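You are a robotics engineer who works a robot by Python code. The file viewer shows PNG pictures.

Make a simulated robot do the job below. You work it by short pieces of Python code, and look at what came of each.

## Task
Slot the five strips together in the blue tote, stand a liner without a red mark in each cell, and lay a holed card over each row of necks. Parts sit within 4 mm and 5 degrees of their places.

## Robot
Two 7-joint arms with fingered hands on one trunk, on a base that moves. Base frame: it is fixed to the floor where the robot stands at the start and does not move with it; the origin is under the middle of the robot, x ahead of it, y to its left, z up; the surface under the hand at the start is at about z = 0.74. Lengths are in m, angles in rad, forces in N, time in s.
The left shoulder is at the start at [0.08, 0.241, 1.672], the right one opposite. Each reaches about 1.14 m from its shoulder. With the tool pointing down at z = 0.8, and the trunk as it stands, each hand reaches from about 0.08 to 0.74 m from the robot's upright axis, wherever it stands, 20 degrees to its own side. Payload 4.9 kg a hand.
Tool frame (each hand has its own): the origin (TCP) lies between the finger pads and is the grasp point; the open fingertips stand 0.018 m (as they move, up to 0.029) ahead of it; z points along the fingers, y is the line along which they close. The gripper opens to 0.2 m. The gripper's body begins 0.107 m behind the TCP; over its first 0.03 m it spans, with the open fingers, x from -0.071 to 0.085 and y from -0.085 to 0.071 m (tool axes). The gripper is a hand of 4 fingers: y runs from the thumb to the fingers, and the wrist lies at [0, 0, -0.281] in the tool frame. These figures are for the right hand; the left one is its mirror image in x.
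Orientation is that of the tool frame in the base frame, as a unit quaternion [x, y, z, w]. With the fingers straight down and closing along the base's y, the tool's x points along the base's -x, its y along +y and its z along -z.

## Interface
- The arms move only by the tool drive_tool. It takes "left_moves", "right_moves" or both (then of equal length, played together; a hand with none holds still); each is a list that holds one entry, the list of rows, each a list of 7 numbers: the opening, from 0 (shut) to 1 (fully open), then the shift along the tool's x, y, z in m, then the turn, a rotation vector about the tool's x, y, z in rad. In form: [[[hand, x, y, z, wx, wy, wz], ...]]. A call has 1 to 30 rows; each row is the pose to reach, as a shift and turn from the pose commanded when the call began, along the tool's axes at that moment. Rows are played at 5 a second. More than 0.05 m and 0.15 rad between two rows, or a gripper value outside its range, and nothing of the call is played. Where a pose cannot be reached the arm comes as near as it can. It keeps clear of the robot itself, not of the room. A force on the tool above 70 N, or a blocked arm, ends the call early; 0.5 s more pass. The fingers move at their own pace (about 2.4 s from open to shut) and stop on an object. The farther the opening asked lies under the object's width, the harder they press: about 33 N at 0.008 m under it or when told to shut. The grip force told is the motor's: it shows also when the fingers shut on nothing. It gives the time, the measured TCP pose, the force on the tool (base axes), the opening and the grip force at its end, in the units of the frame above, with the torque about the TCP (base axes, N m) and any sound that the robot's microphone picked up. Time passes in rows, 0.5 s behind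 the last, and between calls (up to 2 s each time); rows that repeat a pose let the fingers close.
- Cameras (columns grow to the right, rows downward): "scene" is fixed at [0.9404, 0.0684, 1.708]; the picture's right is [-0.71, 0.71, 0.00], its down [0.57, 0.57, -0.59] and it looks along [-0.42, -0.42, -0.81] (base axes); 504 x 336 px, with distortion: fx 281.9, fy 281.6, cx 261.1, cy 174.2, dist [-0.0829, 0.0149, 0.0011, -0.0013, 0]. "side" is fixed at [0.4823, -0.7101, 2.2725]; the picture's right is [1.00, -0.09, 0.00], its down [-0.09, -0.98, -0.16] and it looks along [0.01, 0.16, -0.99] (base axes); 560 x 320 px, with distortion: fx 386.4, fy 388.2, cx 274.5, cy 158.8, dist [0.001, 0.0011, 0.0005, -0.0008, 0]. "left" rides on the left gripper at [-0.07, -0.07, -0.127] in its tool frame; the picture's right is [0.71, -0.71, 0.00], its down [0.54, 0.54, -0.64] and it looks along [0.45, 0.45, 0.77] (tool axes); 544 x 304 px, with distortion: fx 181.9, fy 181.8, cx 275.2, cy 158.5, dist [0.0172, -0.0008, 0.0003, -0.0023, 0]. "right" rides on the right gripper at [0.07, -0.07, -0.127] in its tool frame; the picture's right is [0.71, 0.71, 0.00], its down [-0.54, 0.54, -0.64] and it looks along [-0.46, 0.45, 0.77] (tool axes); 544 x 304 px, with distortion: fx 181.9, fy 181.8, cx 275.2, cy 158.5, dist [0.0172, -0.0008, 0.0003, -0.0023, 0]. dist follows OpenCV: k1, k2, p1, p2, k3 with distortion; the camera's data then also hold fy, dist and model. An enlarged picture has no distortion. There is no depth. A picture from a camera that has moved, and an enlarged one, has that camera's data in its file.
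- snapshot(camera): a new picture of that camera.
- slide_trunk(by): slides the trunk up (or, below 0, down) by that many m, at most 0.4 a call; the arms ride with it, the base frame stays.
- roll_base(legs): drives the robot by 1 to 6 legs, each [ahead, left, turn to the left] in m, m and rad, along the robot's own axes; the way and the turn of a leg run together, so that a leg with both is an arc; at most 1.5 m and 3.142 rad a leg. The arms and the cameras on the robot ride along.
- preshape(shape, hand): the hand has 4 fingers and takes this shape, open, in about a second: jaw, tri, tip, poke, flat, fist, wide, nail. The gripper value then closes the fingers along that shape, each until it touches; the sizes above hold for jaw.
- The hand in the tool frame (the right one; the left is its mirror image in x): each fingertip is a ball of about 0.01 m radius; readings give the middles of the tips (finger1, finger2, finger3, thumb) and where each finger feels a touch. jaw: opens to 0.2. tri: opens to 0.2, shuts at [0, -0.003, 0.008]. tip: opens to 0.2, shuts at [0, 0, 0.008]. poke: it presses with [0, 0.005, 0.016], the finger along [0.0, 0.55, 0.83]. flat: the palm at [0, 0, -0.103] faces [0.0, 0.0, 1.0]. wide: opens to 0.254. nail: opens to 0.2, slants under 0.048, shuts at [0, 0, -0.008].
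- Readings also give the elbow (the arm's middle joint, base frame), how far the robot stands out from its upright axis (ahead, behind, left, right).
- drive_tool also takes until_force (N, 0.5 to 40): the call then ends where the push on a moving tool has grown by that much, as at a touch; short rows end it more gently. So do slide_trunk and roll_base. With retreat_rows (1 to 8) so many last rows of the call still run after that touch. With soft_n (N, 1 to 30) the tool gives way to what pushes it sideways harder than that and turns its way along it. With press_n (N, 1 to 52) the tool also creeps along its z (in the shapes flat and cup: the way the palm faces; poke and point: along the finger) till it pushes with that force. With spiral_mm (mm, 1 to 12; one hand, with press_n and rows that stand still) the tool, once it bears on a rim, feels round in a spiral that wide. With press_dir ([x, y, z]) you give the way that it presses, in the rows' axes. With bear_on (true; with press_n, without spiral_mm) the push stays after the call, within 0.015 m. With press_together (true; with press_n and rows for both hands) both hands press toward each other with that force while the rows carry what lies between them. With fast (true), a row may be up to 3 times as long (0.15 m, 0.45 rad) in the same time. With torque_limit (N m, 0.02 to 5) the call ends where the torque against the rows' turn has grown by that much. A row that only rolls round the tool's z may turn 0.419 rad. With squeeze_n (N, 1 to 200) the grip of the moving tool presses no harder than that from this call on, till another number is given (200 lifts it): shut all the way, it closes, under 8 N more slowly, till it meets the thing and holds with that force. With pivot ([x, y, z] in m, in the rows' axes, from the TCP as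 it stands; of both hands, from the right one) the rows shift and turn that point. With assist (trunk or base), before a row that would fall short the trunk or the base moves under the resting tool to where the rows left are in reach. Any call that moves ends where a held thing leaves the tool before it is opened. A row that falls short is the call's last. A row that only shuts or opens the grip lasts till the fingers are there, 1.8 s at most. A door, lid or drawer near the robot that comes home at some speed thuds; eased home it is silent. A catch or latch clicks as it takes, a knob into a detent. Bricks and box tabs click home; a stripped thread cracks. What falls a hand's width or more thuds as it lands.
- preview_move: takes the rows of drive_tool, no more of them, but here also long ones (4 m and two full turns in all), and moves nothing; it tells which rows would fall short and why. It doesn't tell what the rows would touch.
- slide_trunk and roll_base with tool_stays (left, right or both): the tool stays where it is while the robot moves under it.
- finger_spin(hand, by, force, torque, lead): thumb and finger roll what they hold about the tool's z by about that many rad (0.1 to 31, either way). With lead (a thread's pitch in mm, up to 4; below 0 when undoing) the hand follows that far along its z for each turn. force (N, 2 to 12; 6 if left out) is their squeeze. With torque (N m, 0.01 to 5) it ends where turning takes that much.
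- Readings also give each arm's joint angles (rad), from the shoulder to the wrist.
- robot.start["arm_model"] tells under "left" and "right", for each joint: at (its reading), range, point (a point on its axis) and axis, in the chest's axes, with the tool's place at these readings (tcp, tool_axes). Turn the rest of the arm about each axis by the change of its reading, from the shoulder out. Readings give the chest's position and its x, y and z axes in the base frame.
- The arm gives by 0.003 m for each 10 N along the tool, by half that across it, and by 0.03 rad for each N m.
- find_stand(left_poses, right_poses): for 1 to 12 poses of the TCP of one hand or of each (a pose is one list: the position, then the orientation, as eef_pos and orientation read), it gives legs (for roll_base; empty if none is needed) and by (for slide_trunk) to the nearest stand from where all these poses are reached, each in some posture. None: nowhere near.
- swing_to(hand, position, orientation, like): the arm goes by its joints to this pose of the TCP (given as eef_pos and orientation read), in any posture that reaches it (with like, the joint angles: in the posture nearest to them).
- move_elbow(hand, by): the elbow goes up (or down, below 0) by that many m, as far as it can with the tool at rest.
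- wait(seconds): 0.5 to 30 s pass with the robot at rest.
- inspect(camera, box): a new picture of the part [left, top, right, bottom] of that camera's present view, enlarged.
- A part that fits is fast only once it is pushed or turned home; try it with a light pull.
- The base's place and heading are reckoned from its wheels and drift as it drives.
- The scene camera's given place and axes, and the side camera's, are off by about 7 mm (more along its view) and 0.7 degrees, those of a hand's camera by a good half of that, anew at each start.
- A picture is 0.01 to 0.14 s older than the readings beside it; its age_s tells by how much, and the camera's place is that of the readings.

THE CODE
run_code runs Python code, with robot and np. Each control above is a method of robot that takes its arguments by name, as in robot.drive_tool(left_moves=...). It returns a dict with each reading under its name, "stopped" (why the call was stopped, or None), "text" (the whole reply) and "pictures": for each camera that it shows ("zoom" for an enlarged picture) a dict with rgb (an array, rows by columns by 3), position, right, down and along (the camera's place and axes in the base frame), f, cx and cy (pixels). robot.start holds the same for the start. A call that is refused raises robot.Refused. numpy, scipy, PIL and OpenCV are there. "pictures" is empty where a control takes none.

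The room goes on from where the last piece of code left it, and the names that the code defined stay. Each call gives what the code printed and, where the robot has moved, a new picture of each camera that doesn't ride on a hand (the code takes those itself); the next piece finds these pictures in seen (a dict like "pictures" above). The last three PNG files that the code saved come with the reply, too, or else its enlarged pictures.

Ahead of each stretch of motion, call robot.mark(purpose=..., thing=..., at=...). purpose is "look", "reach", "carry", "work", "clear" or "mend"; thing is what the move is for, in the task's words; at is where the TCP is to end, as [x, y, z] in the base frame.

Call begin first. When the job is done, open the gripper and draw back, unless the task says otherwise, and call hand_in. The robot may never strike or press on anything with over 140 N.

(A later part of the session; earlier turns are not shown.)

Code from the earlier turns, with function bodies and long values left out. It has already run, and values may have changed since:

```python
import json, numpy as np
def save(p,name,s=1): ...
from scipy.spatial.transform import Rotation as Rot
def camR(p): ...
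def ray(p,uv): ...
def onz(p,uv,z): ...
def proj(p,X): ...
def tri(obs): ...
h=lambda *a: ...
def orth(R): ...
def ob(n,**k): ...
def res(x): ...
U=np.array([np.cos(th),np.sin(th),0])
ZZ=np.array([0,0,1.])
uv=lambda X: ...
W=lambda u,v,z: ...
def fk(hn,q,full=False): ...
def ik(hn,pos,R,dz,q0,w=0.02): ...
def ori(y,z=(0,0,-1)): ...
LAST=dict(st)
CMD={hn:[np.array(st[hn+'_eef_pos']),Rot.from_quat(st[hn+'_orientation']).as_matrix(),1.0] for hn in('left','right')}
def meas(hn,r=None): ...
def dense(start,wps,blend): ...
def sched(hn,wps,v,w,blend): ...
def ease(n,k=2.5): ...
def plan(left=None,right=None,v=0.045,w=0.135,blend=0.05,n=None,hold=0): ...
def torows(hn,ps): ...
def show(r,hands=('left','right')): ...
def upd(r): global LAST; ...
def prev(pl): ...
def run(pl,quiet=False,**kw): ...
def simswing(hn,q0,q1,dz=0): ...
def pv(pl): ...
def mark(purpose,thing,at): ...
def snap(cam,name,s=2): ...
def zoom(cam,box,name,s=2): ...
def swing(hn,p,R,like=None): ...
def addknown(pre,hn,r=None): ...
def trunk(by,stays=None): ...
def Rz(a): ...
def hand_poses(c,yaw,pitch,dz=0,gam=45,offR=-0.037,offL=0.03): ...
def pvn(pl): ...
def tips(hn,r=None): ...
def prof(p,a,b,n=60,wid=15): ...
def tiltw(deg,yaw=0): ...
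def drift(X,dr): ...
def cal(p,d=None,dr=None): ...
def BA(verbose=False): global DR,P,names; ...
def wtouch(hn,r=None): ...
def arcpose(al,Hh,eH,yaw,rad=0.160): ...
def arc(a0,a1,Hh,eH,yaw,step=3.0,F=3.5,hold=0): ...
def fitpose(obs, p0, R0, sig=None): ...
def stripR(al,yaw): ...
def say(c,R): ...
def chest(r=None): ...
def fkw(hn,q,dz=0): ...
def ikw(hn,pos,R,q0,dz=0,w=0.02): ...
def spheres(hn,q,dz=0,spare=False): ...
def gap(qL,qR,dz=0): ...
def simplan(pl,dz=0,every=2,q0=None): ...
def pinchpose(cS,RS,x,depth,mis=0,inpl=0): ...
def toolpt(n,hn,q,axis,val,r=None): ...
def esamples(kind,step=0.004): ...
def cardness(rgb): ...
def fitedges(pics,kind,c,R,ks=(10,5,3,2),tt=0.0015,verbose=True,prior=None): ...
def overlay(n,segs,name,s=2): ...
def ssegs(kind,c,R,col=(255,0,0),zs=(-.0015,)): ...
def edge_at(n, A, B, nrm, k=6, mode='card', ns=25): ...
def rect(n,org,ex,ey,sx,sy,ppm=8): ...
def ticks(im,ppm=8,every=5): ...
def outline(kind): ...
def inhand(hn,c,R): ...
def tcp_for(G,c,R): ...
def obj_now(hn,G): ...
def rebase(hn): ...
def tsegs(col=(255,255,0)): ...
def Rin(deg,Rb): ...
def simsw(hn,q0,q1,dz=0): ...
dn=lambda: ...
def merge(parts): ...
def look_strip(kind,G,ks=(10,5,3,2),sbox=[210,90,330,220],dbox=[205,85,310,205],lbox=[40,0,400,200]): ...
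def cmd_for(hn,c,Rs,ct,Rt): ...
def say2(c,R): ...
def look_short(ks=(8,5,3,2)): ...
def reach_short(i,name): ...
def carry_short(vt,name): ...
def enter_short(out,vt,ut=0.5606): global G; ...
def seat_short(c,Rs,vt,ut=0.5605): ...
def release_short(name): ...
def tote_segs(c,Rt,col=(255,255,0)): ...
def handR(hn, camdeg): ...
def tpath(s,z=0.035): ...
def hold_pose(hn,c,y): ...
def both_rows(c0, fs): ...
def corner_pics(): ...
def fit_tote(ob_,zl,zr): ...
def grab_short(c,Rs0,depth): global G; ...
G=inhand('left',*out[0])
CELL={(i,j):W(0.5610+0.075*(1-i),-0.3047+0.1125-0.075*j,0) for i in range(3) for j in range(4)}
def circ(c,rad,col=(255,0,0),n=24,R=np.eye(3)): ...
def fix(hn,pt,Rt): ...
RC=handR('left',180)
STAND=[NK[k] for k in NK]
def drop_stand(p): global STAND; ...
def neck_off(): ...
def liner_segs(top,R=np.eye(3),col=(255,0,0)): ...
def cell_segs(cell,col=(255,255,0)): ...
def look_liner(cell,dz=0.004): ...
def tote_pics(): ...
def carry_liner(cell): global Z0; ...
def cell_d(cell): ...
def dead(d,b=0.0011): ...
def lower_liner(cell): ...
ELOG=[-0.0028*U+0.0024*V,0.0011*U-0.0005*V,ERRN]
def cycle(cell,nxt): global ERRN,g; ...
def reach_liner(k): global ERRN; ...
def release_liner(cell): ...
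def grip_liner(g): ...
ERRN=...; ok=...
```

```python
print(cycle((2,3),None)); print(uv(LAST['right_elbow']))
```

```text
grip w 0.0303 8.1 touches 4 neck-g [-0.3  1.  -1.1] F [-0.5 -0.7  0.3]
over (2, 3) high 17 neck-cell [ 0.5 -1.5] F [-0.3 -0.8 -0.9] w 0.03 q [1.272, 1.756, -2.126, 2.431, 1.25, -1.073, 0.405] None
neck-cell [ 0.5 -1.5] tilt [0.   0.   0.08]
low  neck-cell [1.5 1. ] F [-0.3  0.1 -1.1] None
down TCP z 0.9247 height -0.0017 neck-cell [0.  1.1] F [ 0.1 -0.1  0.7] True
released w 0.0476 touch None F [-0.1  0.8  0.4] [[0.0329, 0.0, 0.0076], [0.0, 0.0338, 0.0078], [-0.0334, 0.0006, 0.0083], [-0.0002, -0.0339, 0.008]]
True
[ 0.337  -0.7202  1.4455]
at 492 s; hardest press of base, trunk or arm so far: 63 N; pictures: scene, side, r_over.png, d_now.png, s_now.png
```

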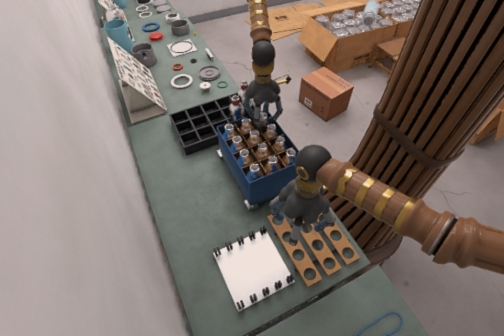

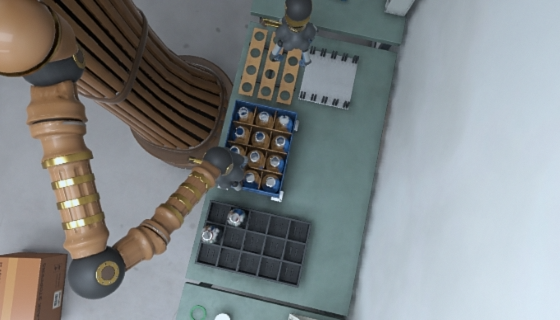

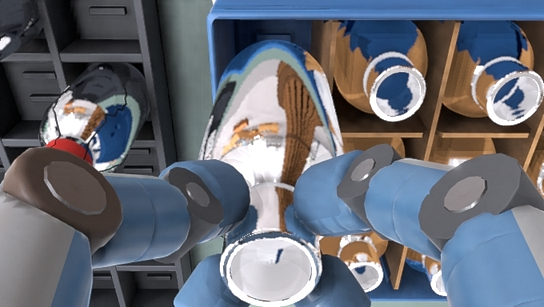

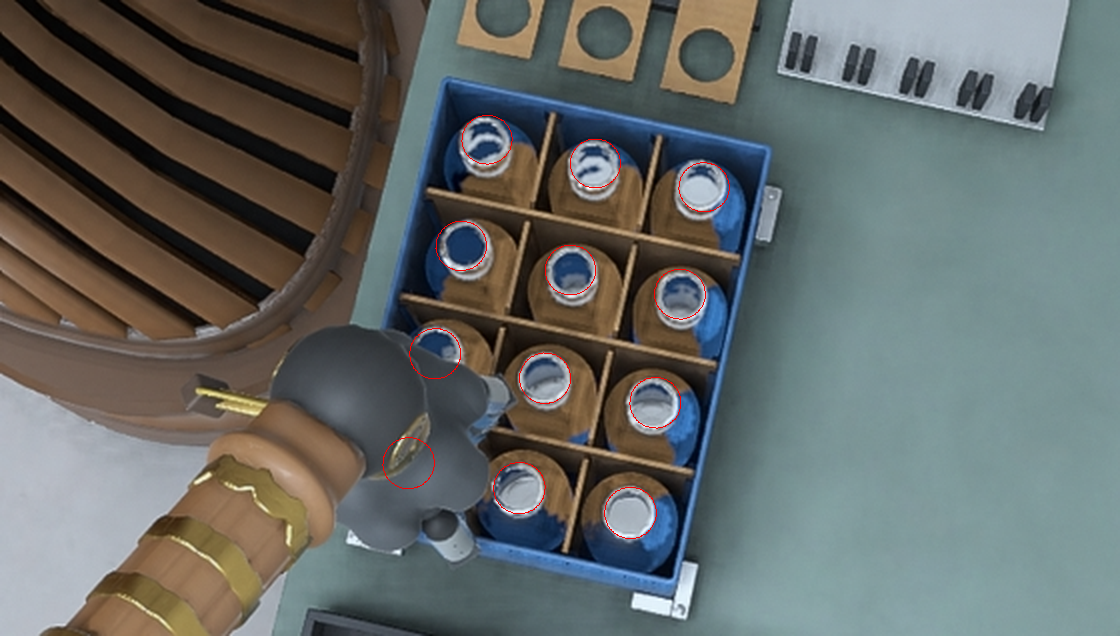

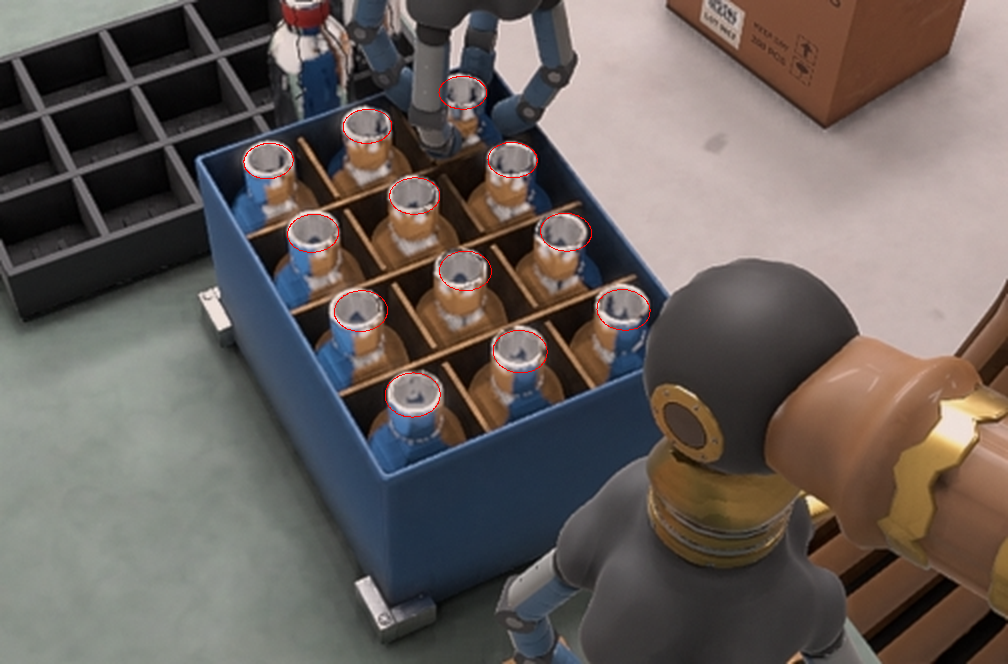

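```python
RF=stripR(0,0)
zoom('left',[110,0,440,210],'l_now',0); zoom('side',[225,20,320,110],'d_now',0); zoom('scene',[255,180,370,295],'s_now',0)
CARD=[]
for u in (0.6115,0.532,0.452):
    c,Rs=fitedges(['l_now','d_now','s_now'],'card',W(u,0.065,0.7562),RF,ks=(5,3,2)); say(c,Rs); CARD.append((c,Rs))
for n in ('l_now','d_now','s_now'): overlay(n,sum([ssegs('card',*x) for x in CARD],[]),n)
```

```text
edge pts {'l_now': 178, 'd_now': 154, 's_now': 195} median px 0.55
centre [0.6112 0.0655 0.7555] yaw 0.14 in-plane 0.3 raised -0.95
edge pts {'l_now': 151, 'd_now': 151, 's_now': 143} median px 0.52
centre [0.5321 0.0648 0.7596] yaw -0.19 in-plane 0.44 raised -1.69
edge pts {'d_now': 205, 's_now': 132} median px 0.17
centre [0.4515 0.0657 0.7549] yaw -0.18 in-plane 0.32 raised -4.61
at 492 s; hardest press of base, trunk or arm so far: 63 N; pictures: l_now.png, d_now.png, s_now.png
```

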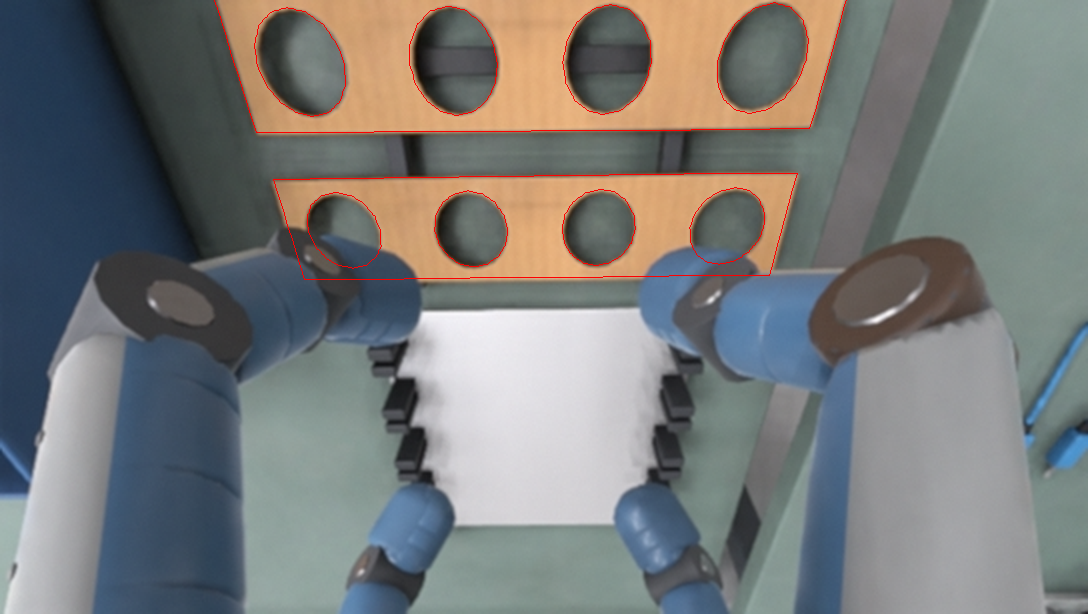

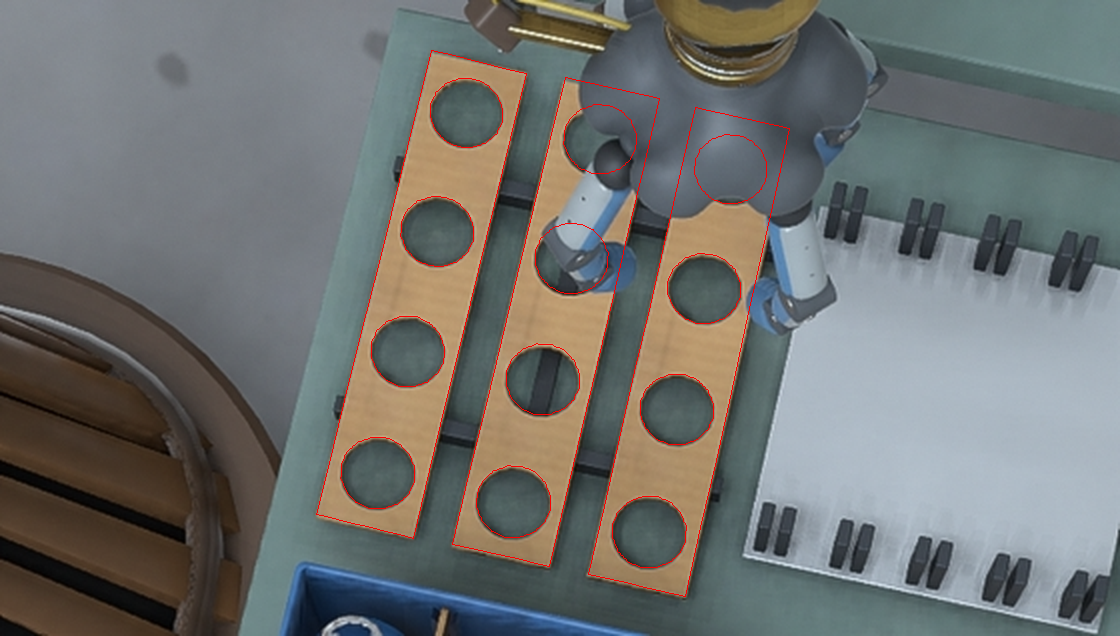

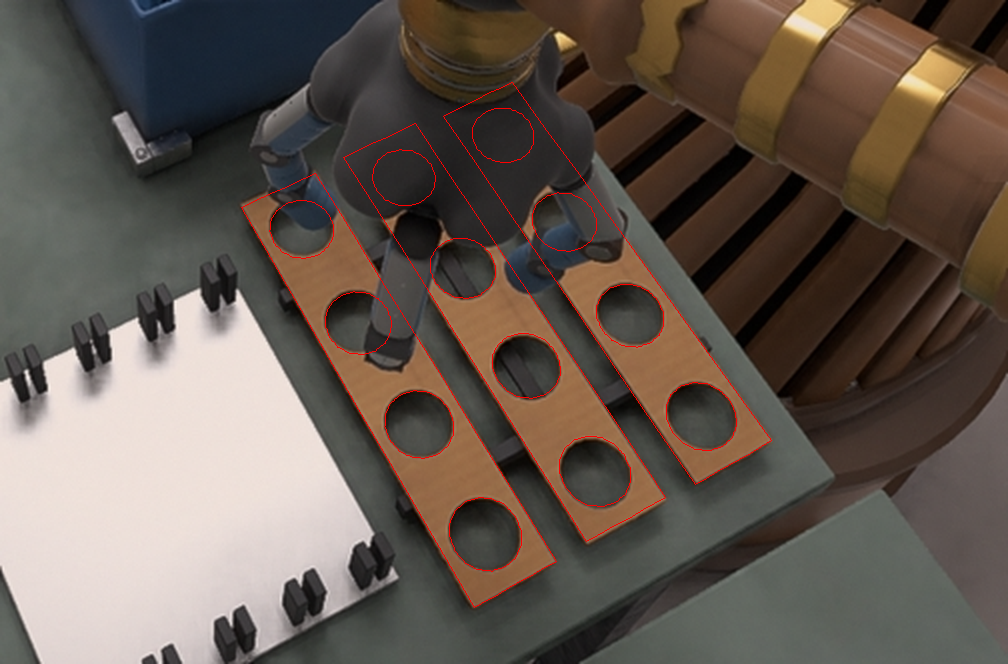

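```python
p1,R1=CMD['right'][:2]
def lfix(pt,Rt): return fix('left',pt,Rt)
ZT=0.7625
gC=W(0.6115+0.001,0.0655,ZT)
mark('reach','holed card',gC)
a=lfix(gC+0.024*ZZ,RC)
pl=plan(left=[(*a,0.48)],right=[(p1+0.07*ZZ,R1,0.26),(W(0.56,-0.70,1.06),R1,1.0)],blend=0.025,v=0.04)
print(len(pl['left']),pvn(pl)); simplan(pl,every=4)
r=run(pl); tips('left')
def fit_card(c0,R0=None,flat=True):
    zoom('left',[110,20,440,220],'l_now',0)
    c,Rs=fitedges(['l_now'],'card',c0,RF if R0 is None else R0,ks=(6,4,2),prior=(lambda c,R:np.array([R[2,0]*300,R[2,1]*300])) if flat else None); say(c,Rs); return c,Rs
cC,RCd=fit_card(W(0.6115,0.0655,0.7562))
overlay('l_now',ssegs('card',cC,RCd),'l_now'); tote_pics()
```

```text
12 every row is in reach
0  l q=[ 0.81  1.19 -1.97  1.95  1.06 -1.37  0.48] e=0.000 el=[0.46 0.44 1.34] r q=[ 1.21  1.49 -2.36  2.2   0.97 -1.02  0.42] e=0.000 el=[ 0.33 -0.72  1.46] gap 0.328
4  l q=[ 0.8   1.12 -2.04  1.83  0.99 -1.29  0.45] e=0.000 el=[0.45 0.42 1.31] r q=[ 1.33  1.69 -2.26  2.21  1.21 -0.95  0.17] e=0.000 el=[ 0.29 -0.74  1.55] gap 0.352
8  l q=[ 0.77  1.04 -2.09  1.69  0.93 -1.19  0.41] e=0.000 el=[0.44 0.4  1.28] r q=[ 1.46  1.74 -2.18  1.98  1.48 -0.94 -0.29] e=0.000 el=[ 0.23 -0.76  1.57] gap 0.352
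11  l q=[ 0.75  1.   -2.11  1.61  0.91 -1.15  0.38] e=0.000 el=[0.44 0.39 1.26] r q=[ 1.49  1.73 -2.14  1.83  1.59 -0.98 -0.5 ] e=0.000 el=[ 0.22 -0.76  1.57] gap 0.352
t 494.6 stopped None chest z 1.5218
  left uvz [0.6131 0.0659 0.7865] err [-0.0004  0.0007 -0.0013] rot [-0.0021  0.0034 -0.0076] F [ 0.5 -0.6  0.6] M [-0.01  0.01  0.02] w 0.0947 g 0.0 
     q [0.775, 0.993, -2.114, 1.618, 0.902, -1.147, 0.365] elbow [0.4307 0.3902 1.2596]
  right uvz [ 0.5585 -0.7007  1.063 ] err [-0.0015 -0.0007  0.003 ] rot [ 0.0015 -0.0024 -0.    ] F [-0.  -0.2 -0.2] M [-0.01  0.03  0.04] w 0.1347 g 0.0 
     q [1.47, 1.787, -2.196, 1.859, 1.623, -0.911, -0.483] elbow [ 0.2289 -0.7588  1.5933]
  | left joints allow a turn about the tool's z of: [3.665, -3.491]
  | right joints allow a turn about the tool's z of: [3.491, -2.443]
  | hardest press of base, trunk or arm so far: 63 N
  | stops so far: 1, the hardest at 101 N
   tips [[-0.058, 0.0003, 0.0085], [0.0006, 0.0566, 0.0086], [0.0567, 0.0005, 0.0076], [0.0007, -0.0575, 0.0078]] touch None
edge pts {'l_now': 105} median px 0.22
centre [0.6099 0.0668 0.7592] yaw -0.0 in-plane 0.0 raised 0.04
at 495 s; hardest press of base, trunk or arm so far: 63 N; pictures: scene, side, l_now.png, d_now.png, s_now.png
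```

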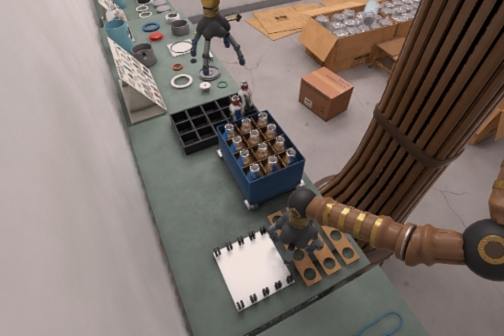

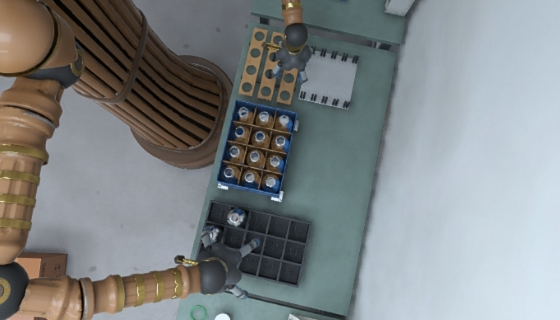

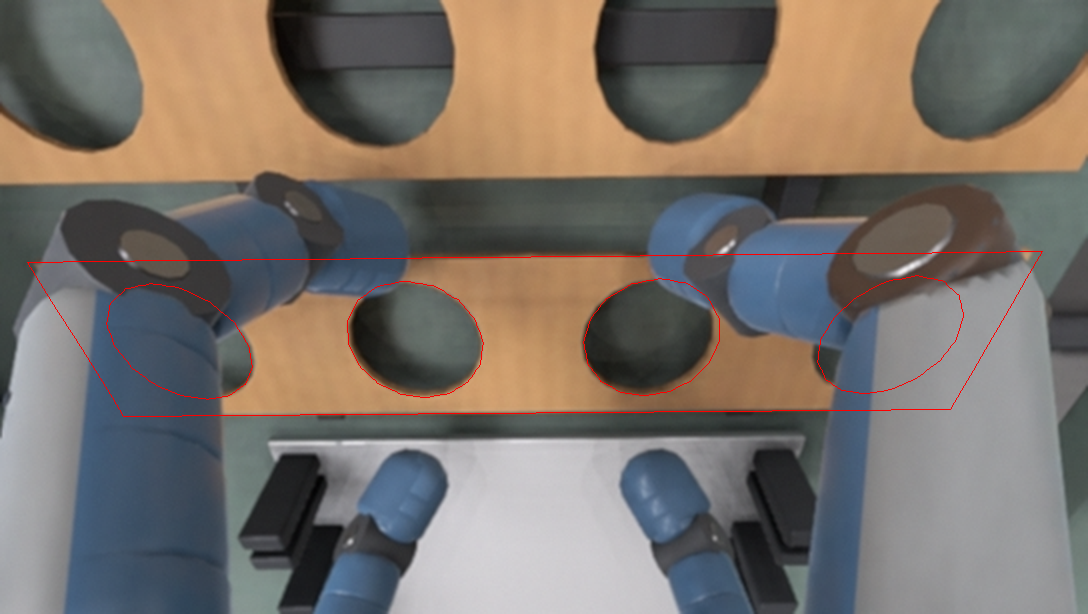

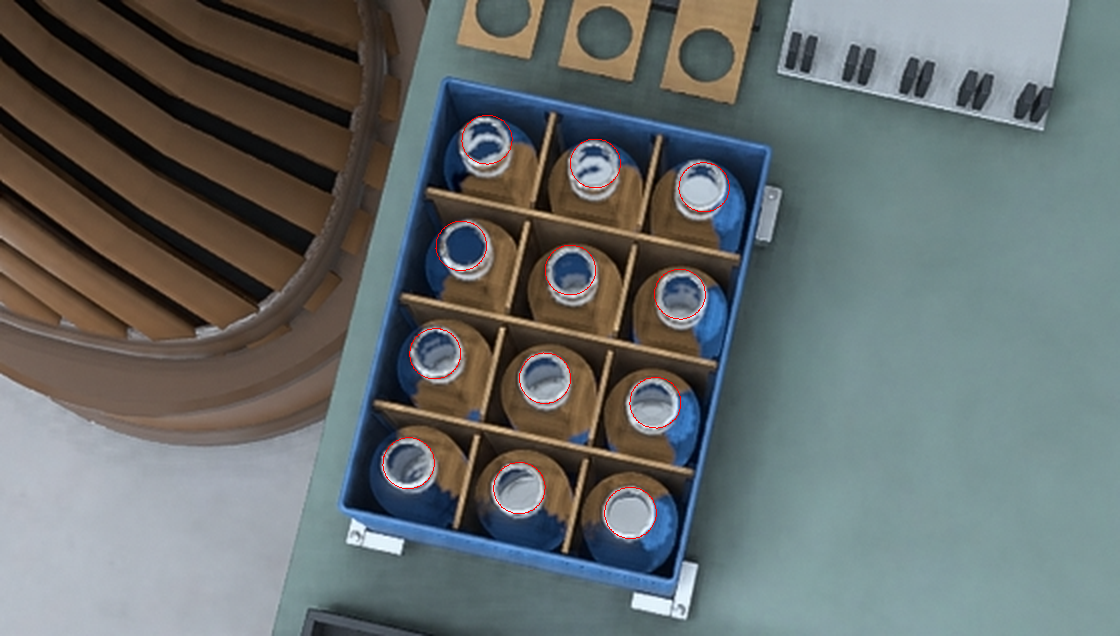

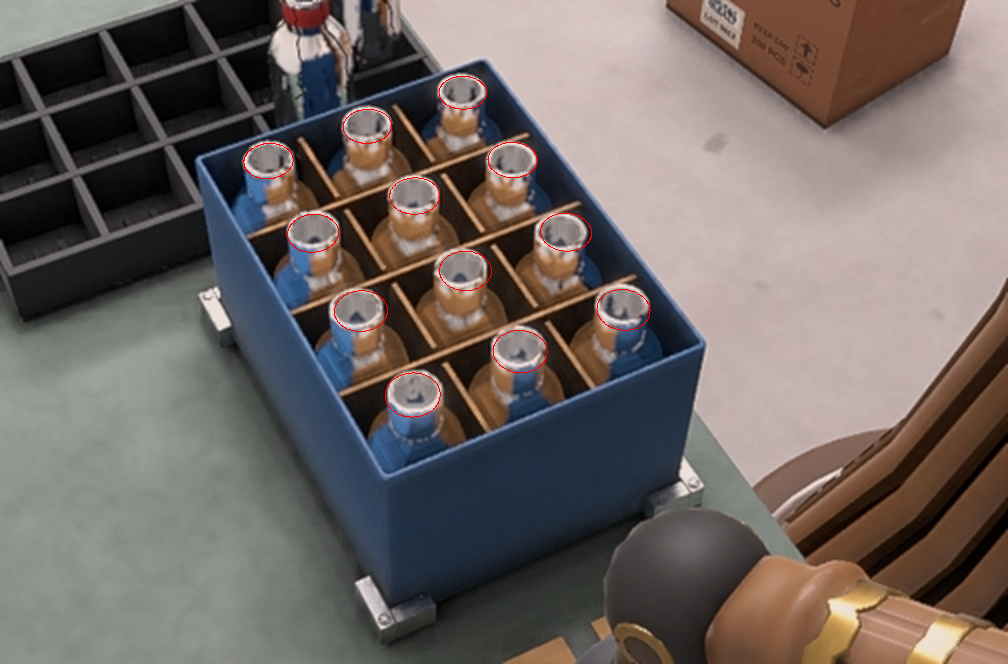

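```python
ZT=0.7635
def down_card(tg_,o=0.48):
    p0,R0=CMD['left'][:2]; p,R=meas('left'); d=dead(tg_-p,0.0007); Rc=R0@R.T@RC
    dz=d[2]; d[2]=0
    ps=[[p0+d*min(1,0.6*(i+1))+dz*f*ZZ,Rc,o] for i,f in enumerate((0.1,0.25,0.42,0.6,0.76,0.9,1.0))]
    r=run({'left':ps},until_force=3,quiet=True); p,R=meas('left')
    print('down off',(uv(p-tg_)*1000).round(1),'rot',np.degrees(uv(Rot.from_matrix(R@RC.T).as_rotvec())).round(2),'touch',r.get('left_touch'),'F',uv(r['left_ft_force']).round(1),r['stopped']); return r
r=down_card(W(0.6113,0.066,ZT))
cC,RCd=fit_card(W(0.6105,0.0665,0.758)); overlay('l_now',ssegs('card',cC,RCd),'l_now')
```

```text
down off [ 0.7 -1.2  0.3] rot [-0.06  0.1   0.26] touch None F [ 0.3  0.1 -0.3] None
edge pts {'l_now': 116} median px 0.29
centre [0.6101 0.0665 0.7567] yaw 0.14 in-plane 0.13 raised 1.53
at 497 s; hardest press of base, trunk or arm so far: 63 N; pictures: scene, side, l_now.png
```

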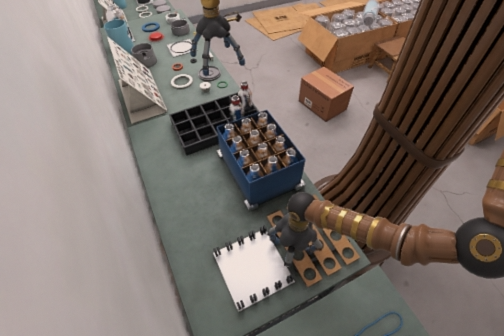

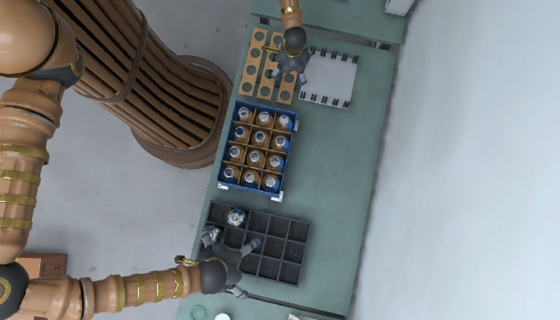

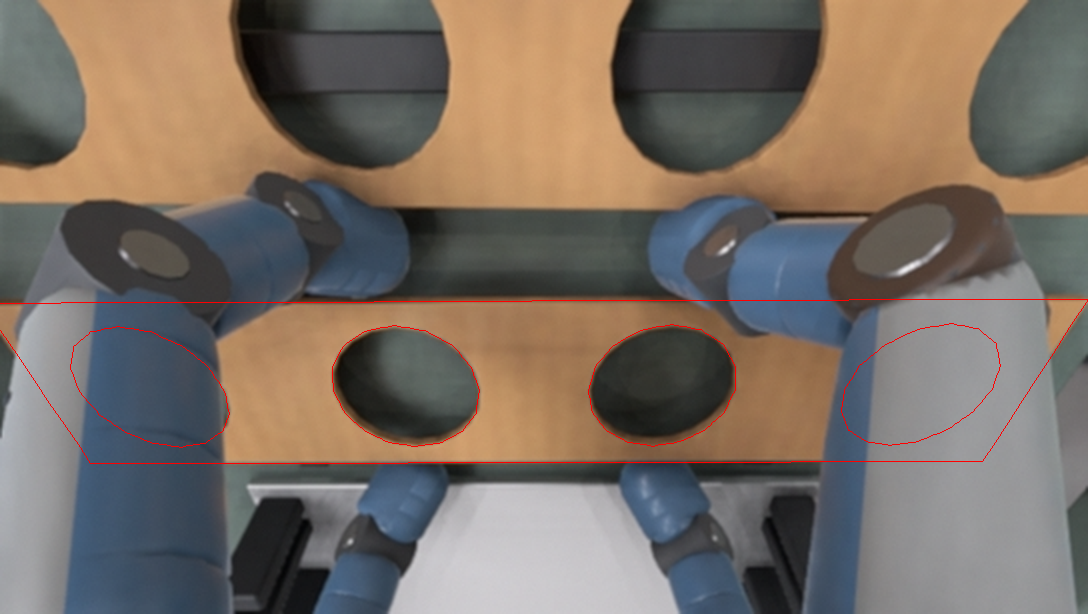

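```python
def pinch_card(cC):
    p0,R0=CMD['left'][:2]; p,R=meas('left'); d=(cC-p)@U*0.4*U
    r=run({'left':[[p0+d,R0,0.44],[p0+d,R0,0.0],[p0+d,R0,0.0]]},squeeze_n=8,quiet=True)
    print('w',r['left_width'],r['left_grip_force'],'F',uv(r['left_ft_force']).round(1),'TCP',uv(meas('left')[0])); tips('left'); wtouch('left'); return r
r=pinch_card(cC)
cC,RCd=fit_card(cC); overlay('l_now',ssegs('card',cC,RCd),'l_now')
```

```text
w 0.0872 7.7 F [-0.7 -0.   0. ] TCP [0.612  0.0649 0.7639]
   tips [[-0.051, -0.0006, 0.0067], [0.0011, 0.0502, 0.0069], [0.05, 0.0011, 0.0065], [-0.0008, -0.0516, 0.0073]] touch [[-0.0459, 0.0045, 0.0059], [-0.0038, 0.0444, 0.0067], [0.0449, -0.0054, 0.0062], [0.0053, -0.0464, 0.0074]]
   f 0 touch world [0.5829 0.0291 0.7581] rel [0.0072 0.     0.0008]
   f 1 touch world [0.6409 0.0309 0.7572] rel [-0.0076  0.0006  0.0002]
   f 2 touch world [0.6398 0.1006 0.7576] rel [-0.0082  0.001   0.0003]
   f 3 touch world [0.5828 0.1013 0.7565] rel [ 0.008   0.0007 -0.0001]
edge pts {'l_now': 109} median px 0.35
centre [0.6112 0.0683 0.7571] yaw 0.64 in-plane 0.01 raised 2.5
at 498 s; hardest press of base, trunk or arm so far: 63 N; pictures: scene, side, l_now.png
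```

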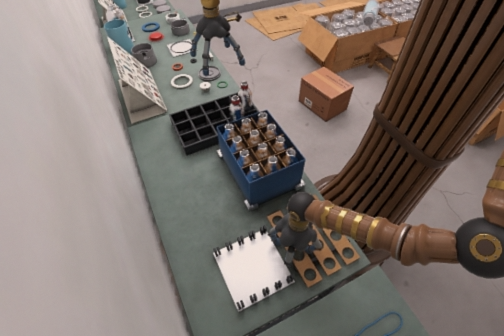

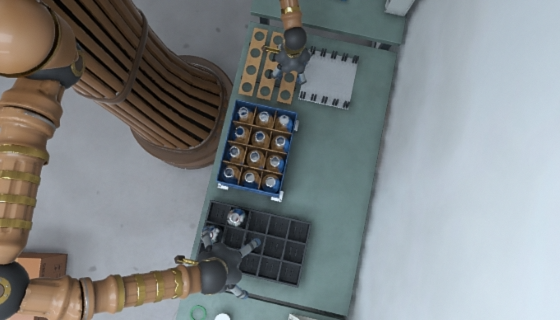

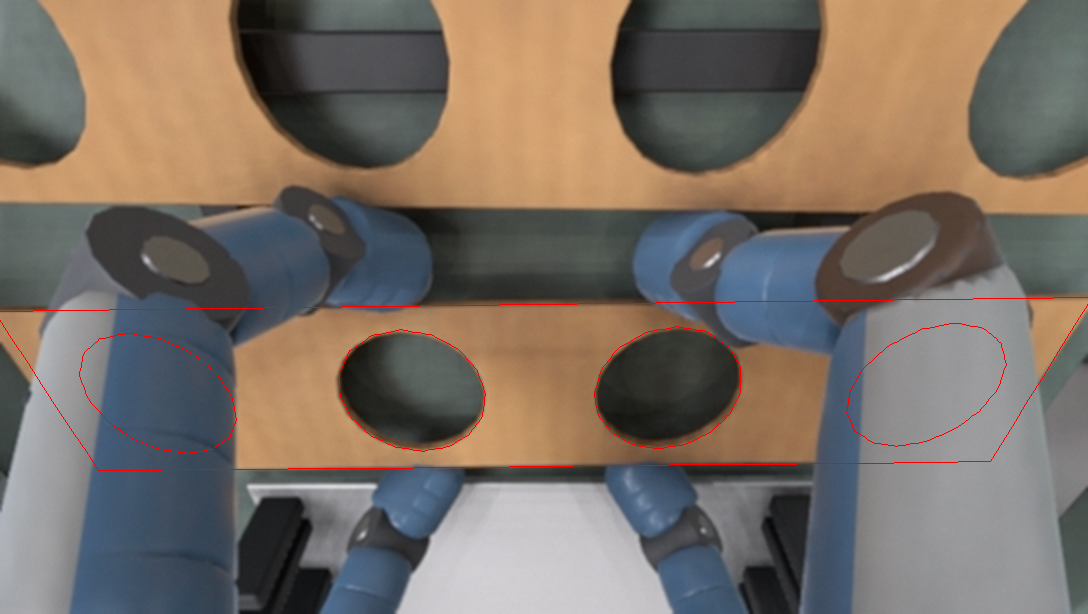

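```python
ROWC={i:np.mean([CELL[(i,j)] for j in range(4)],0) for i in range(3)}
def flatpose(c,Rs): 
    y=np.degrees(np.arctan2(-uv(Rs[:,0])[0],uv(Rs[:,0])[1])); return c,stripR(0,y)
def carry_card(i,cC,RCd):
    global G
    c,Rs=flatpose(cC,RCd); G=inhand('left',c,Rs); p0,R0=CMD['left'][:2]
    a=cmd_for('left',c,Rs,ROWC[i]+0.968*ZZ,RF); b=cmd_for('left',c,Rs,ROWC[i]+0.944*ZZ,RF)
    mark('carry','holed card',b[0]-0.022*ZZ)
    pl=plan(left=[(p0+0.211*ZZ,R0,0),(*a,0),(*b,0)],v=0.034,blend=0.03); pv=pvn(pl); print(len(pl['left']),pv)
    if 'every row is in reach' not in pv: return
    r=run(pl); tips('left'); return r
def look_card(i):
    zoom('left',[80,20,470,240],'l_now',0); zoom('side',[205,85,310,205],'d_now',0); zoom('scene',[210,100,330,215],'s_now',0)
    c0,R0=obj_now('left',G); print('kin',end=' '); say(c0,R0); out=[]
    for pics in (['l_now'],['l_now','d_now','s_now']):
        try:
            c,Rs=fitedges(pics,'card',c0,R0,ks=(4,2),prior=lambda c,R:np.r_[(c-c0)*300,Rot.from_matrix(R@R0.T).as_rotvec()*100]); out.append((c,Rs)); print(pics,end=' '); say(c,Rs)
        except Exception as e: print('fit failed',e)
    for n in ('l_now','d_now','s_now'): overlay(n,ssegs('card',c0,R0)+sum([circ(CELL[(i,j)]+0.9295*ZZ,0.017,(0,255,0)) for j in range(4)],[]),n)
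    return c0,R0,out
r=carry_card(0,cC,RCd); c0,R0c,out=look_card(0)
```

```text
20 every row is in reach
t 502.7 stopped None chest z 1.5202
  left uvz [ 0.6347 -0.3066  0.9504] err [-0.0017  0.0013 -0.0013] rot [ 0.      0.     -0.0001] F [ 0.1 -0.1  0. ] M [ 0.02  0.01 -0.03] w 0.087 g 8.4 
     q [-0.066, 1.107, -1.634, 1.332, 1.122, -1.407, 0.66] elbow [0.5408 0.0922 1.3169]
  | left_touch: [[-0.0454, 0.0044, 0.0048], [-0.0034, 0.0459, 0.0047], [0.0451, -0.0051, 0.0059], [0.0042, -0.0466, 0.0072]]
  | left joints allow a turn about the tool's z of: [3.665, -2.793]
  | hardest press of base, trunk or arm so far: 63 N
  | stops so far: 1, the hardest at 101 N
   tips [[-0.051, -0.0006, 0.0067], [-0.0003, 0.0496, 0.0056], [0.051, -0.0002, 0.0072], [0.0004, -0.0534, 0.0071]] touch [[-0.0454, 0.0044, 0.0048], [-0.0034, 0.0459, 0.0047], [0.0451, -0.0051, 0.0059], [0.0042, -0.0466, 0.0072]]
kin centre [ 0.634  -0.3032  0.9436] yaw 0.17 in-plane 0.18 raised 0.29
edge pts {'l_now': 95} median px 0.33
['l_now'] centre [ 0.6371 -0.3044  0.9447] yaw 0.31 in-plane -0.43 raised 0.88
edge pts {'l_now': 96, 'd_now': 46, 's_now': 73} median px 0.52
['l_now', 'd_now', 's_now'] centre [ 0.6351 -0.3047  0.9468] yaw -0.35 in-plane -1.17 raised 0.84
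at 503 s; hardest press of base, trunk or arm so far: 63 N; pictures: scene, side, l_now.png, d_now.png, s_now.png
```

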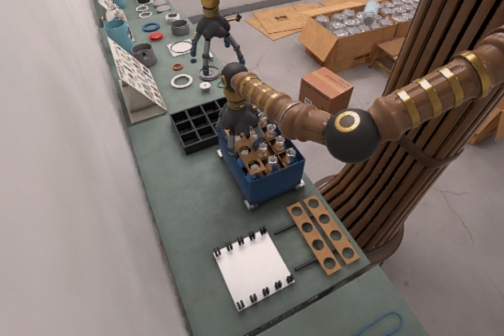

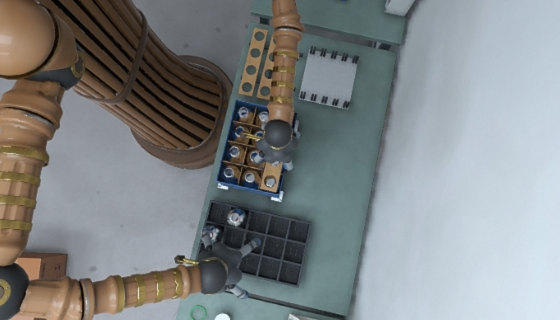

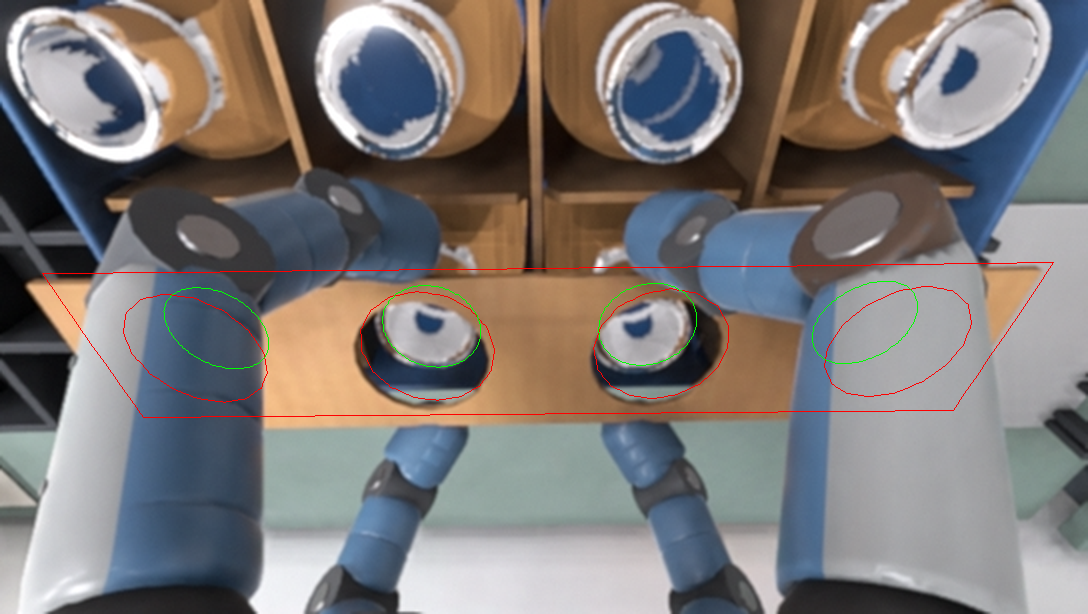

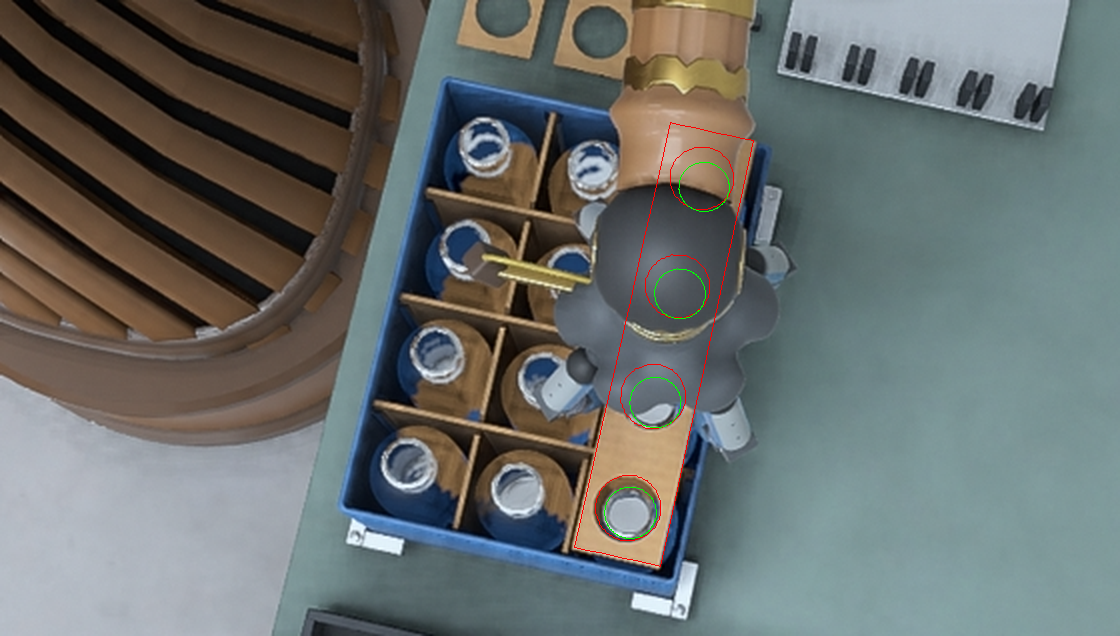

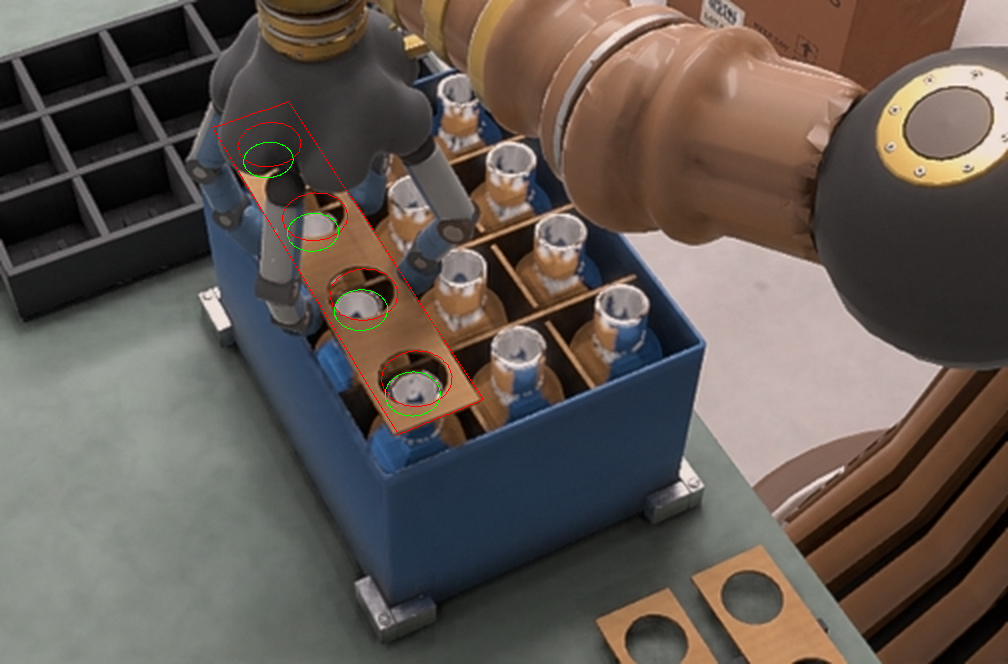

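```python
def lower_card(i,c,zc):
    p0,R0=CMD['left'][:2]; d=ROWC[i]-c; d[2]=0; d=dead(d,0.0009); dz=zc-c[2]
    ps=[[p0+d*min(1,0.6*(k+1))+dz*f*ZZ,R0,0.0] for k,f in enumerate((0.1,0.28,0.46,0.62,0.76,0.88,0.96,1.0))]
    r=run({'left':ps},until_force=2.8); tips('left'); return r
c=(out[0][0]+out[1][0])/2; c[2]=0.9445; G=inhand('left',c,stripR(0,0.1))
r=lower_card(0,c,0.9235); c0,R0c,out=look_card(0)
```

```text
t 504.8 stopped stopped in row 8 (left hand): the force on the tool changed by as much as was asked; the commanded pose now lies on the row's line, as far along as the tool got chest z 1.5212
  left uvz [ 0.6349 -0.3053  0.9335] err [0. 0. 0.] rot [0. 0. 0.] F [-0.1  0.4  1.3] M [-0.02 -0.01 -0.01] w 0.087 g 7.8 
     q [-0.073, 1.094, -1.651, 1.307, 1.114, -1.377, 0.654] elbow [0.5403 0.0919 1.3142]
  | left_touch: [[-0.047, 0.0039, 0.0044], [-0.0038, 0.0455, 0.0046], [0.0451, -0.0049, 0.0054], [0.005, -0.0468, 0.0061]]
  | left joints allow a turn about the tool's z of: [3.665, -2.618]
  | hardest press of base, trunk or arm so far: 63 N
  | stops so far: 1, the hardest at 101 N
  | stopped in row 8 (left hand): the force on the tool changed by as much as was asked; the commanded pose now lies on the row's line, as far along as the tool got
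   tips [[-0.051, -0.0006, 0.0067], [-0.0003, 0.0496, 0.0056], [0.0504, -0.0003, 0.0071], [0.0004, -0.0534, 0.0071]] touch [[-0.047, 0.0039, 0.0044], [-0.0038, 0.0455, 0.0046], [0.0451, -0.0049, 0.0054], [0.005, -0.0468, 0.0061]]
kin centre [ 0.6363 -0.3032  0.9276] yaw 0.1 in-plane 0.06 raised 0.1
edge pts {'l_now': 96} median px 0.26
['l_now'] centre [ 0.6362 -0.3051  0.9269] yaw 0.75 in-plane -0.32 raised 0.96
edge pts {'l_now': 93, 'd_now': 48, 's_now': 94} median px 0.45
['l_now', 'd_now', 's_now'] centre [ 0.6341 -0.3052  0.9292] yaw -0.28 in-plane -1.33 raised 0.64
at 505 s; hardest press of base, trunk or arm so far: 63 N; pictures: scene, side, l_now.png, d_now.png, s_now.png
```

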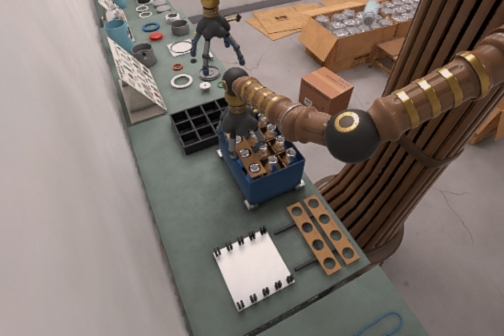

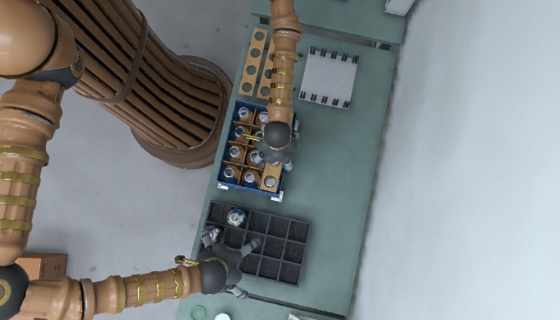

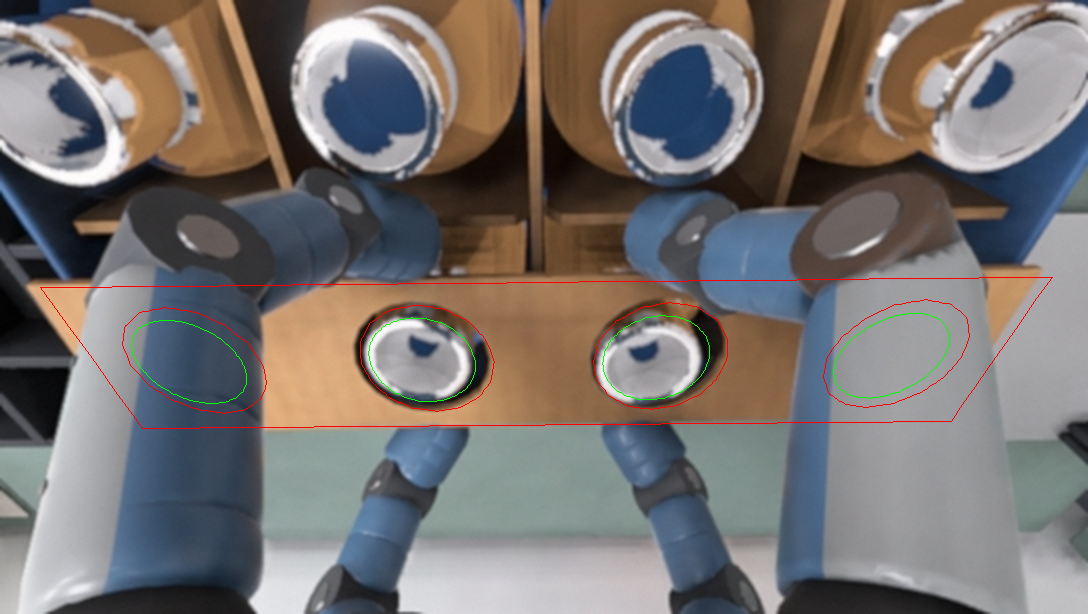

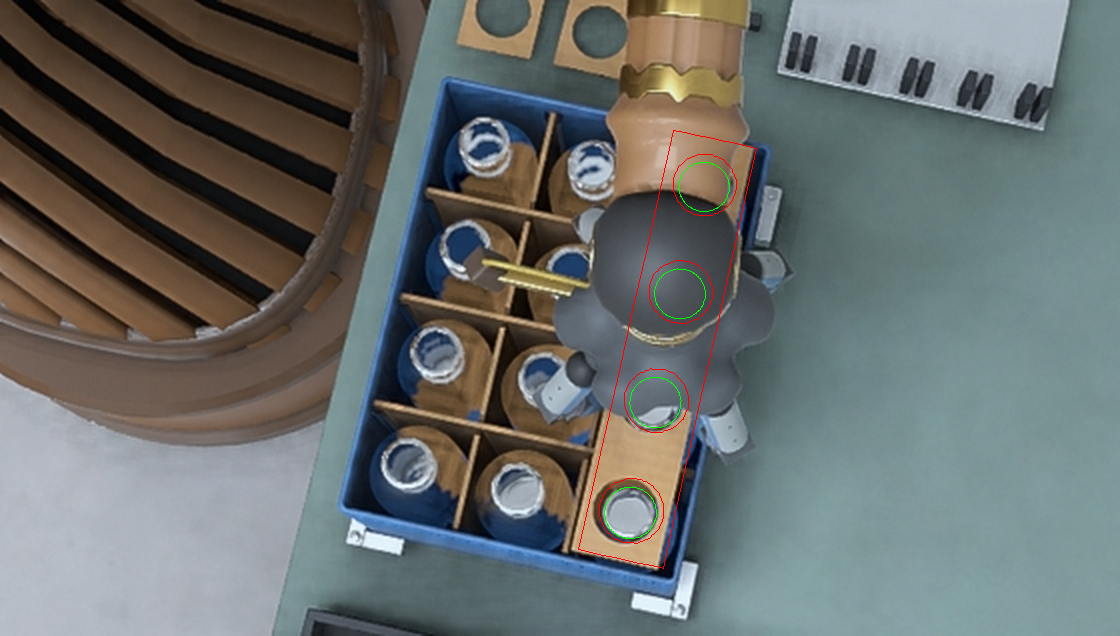

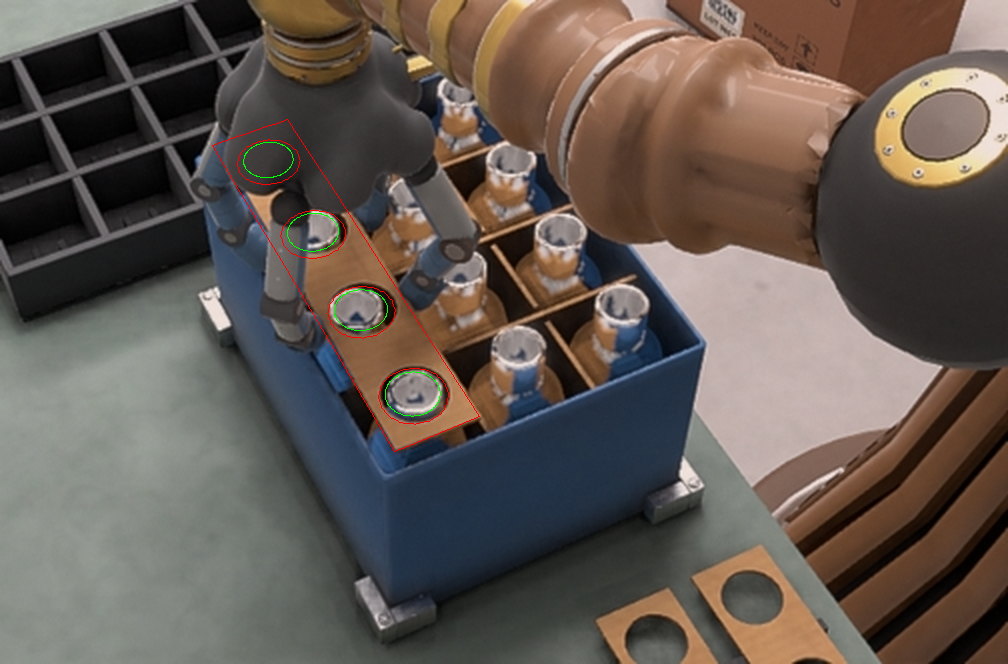

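```python
def release_card():
    p0,R0=CMD['left'][:2]; mark('clear','holed card',p0+0.002*ZZ); w=LAST['left_width']/0.2
    r=run({'left':[[p0,R0,w+0.03],[p0+0.0005*ZZ,R0,w+0.055],[p0+0.002*ZZ,R0,w+0.06]]}); tips('left'); return r
def card_pics(rows,z=0.9065):
    zoom('left',[80,20,470,240],'l_now',0); zoom('side',[205,85,310,205],'d_now',0); zoom('scene',[210,100,330,215],'s_now',0)
    for n in ('l_now','d_now','s_now'): overlay(n,sum([ssegs('card',ROWC[i]+z*ZZ,RF) for i in rows],[]),n)
r=release_card(); card_pics([0])
```

```text
t 506.4 stopped None chest z 1.5212
  left uvz [ 0.6345 -0.307   0.9359] err [-0.0004 -0.0017  0.0004] rot [-0.0027  0.0007 -0.    ] F [ 0.1 -0.5  0.3] M [ 0.01  0.04 -0.01] w 0.0989 g 0.1 
     q [-0.075, 1.096, -1.648, 1.311, 1.115, -1.381, 0.656] elbow [0.5397 0.0911 1.3144]
  | left joints allow a turn about the tool's z of: [3.665, -2.618]
  | hardest press of base, trunk or arm so far: 63 N
  | stops so far: 1, the hardest at 101 N
   tips [[-0.0579, -0.0014, 0.008], [-0.0006, 0.0579, 0.0069], [0.0575, 0.0007, 0.0069], [-0.0006, -0.0578, 0.0074]] touch None
at 506 s; hardest press of base, trunk or arm so far: 63 N; pictures: scene, side, l_now.png, d_now.png, s_now.png
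```

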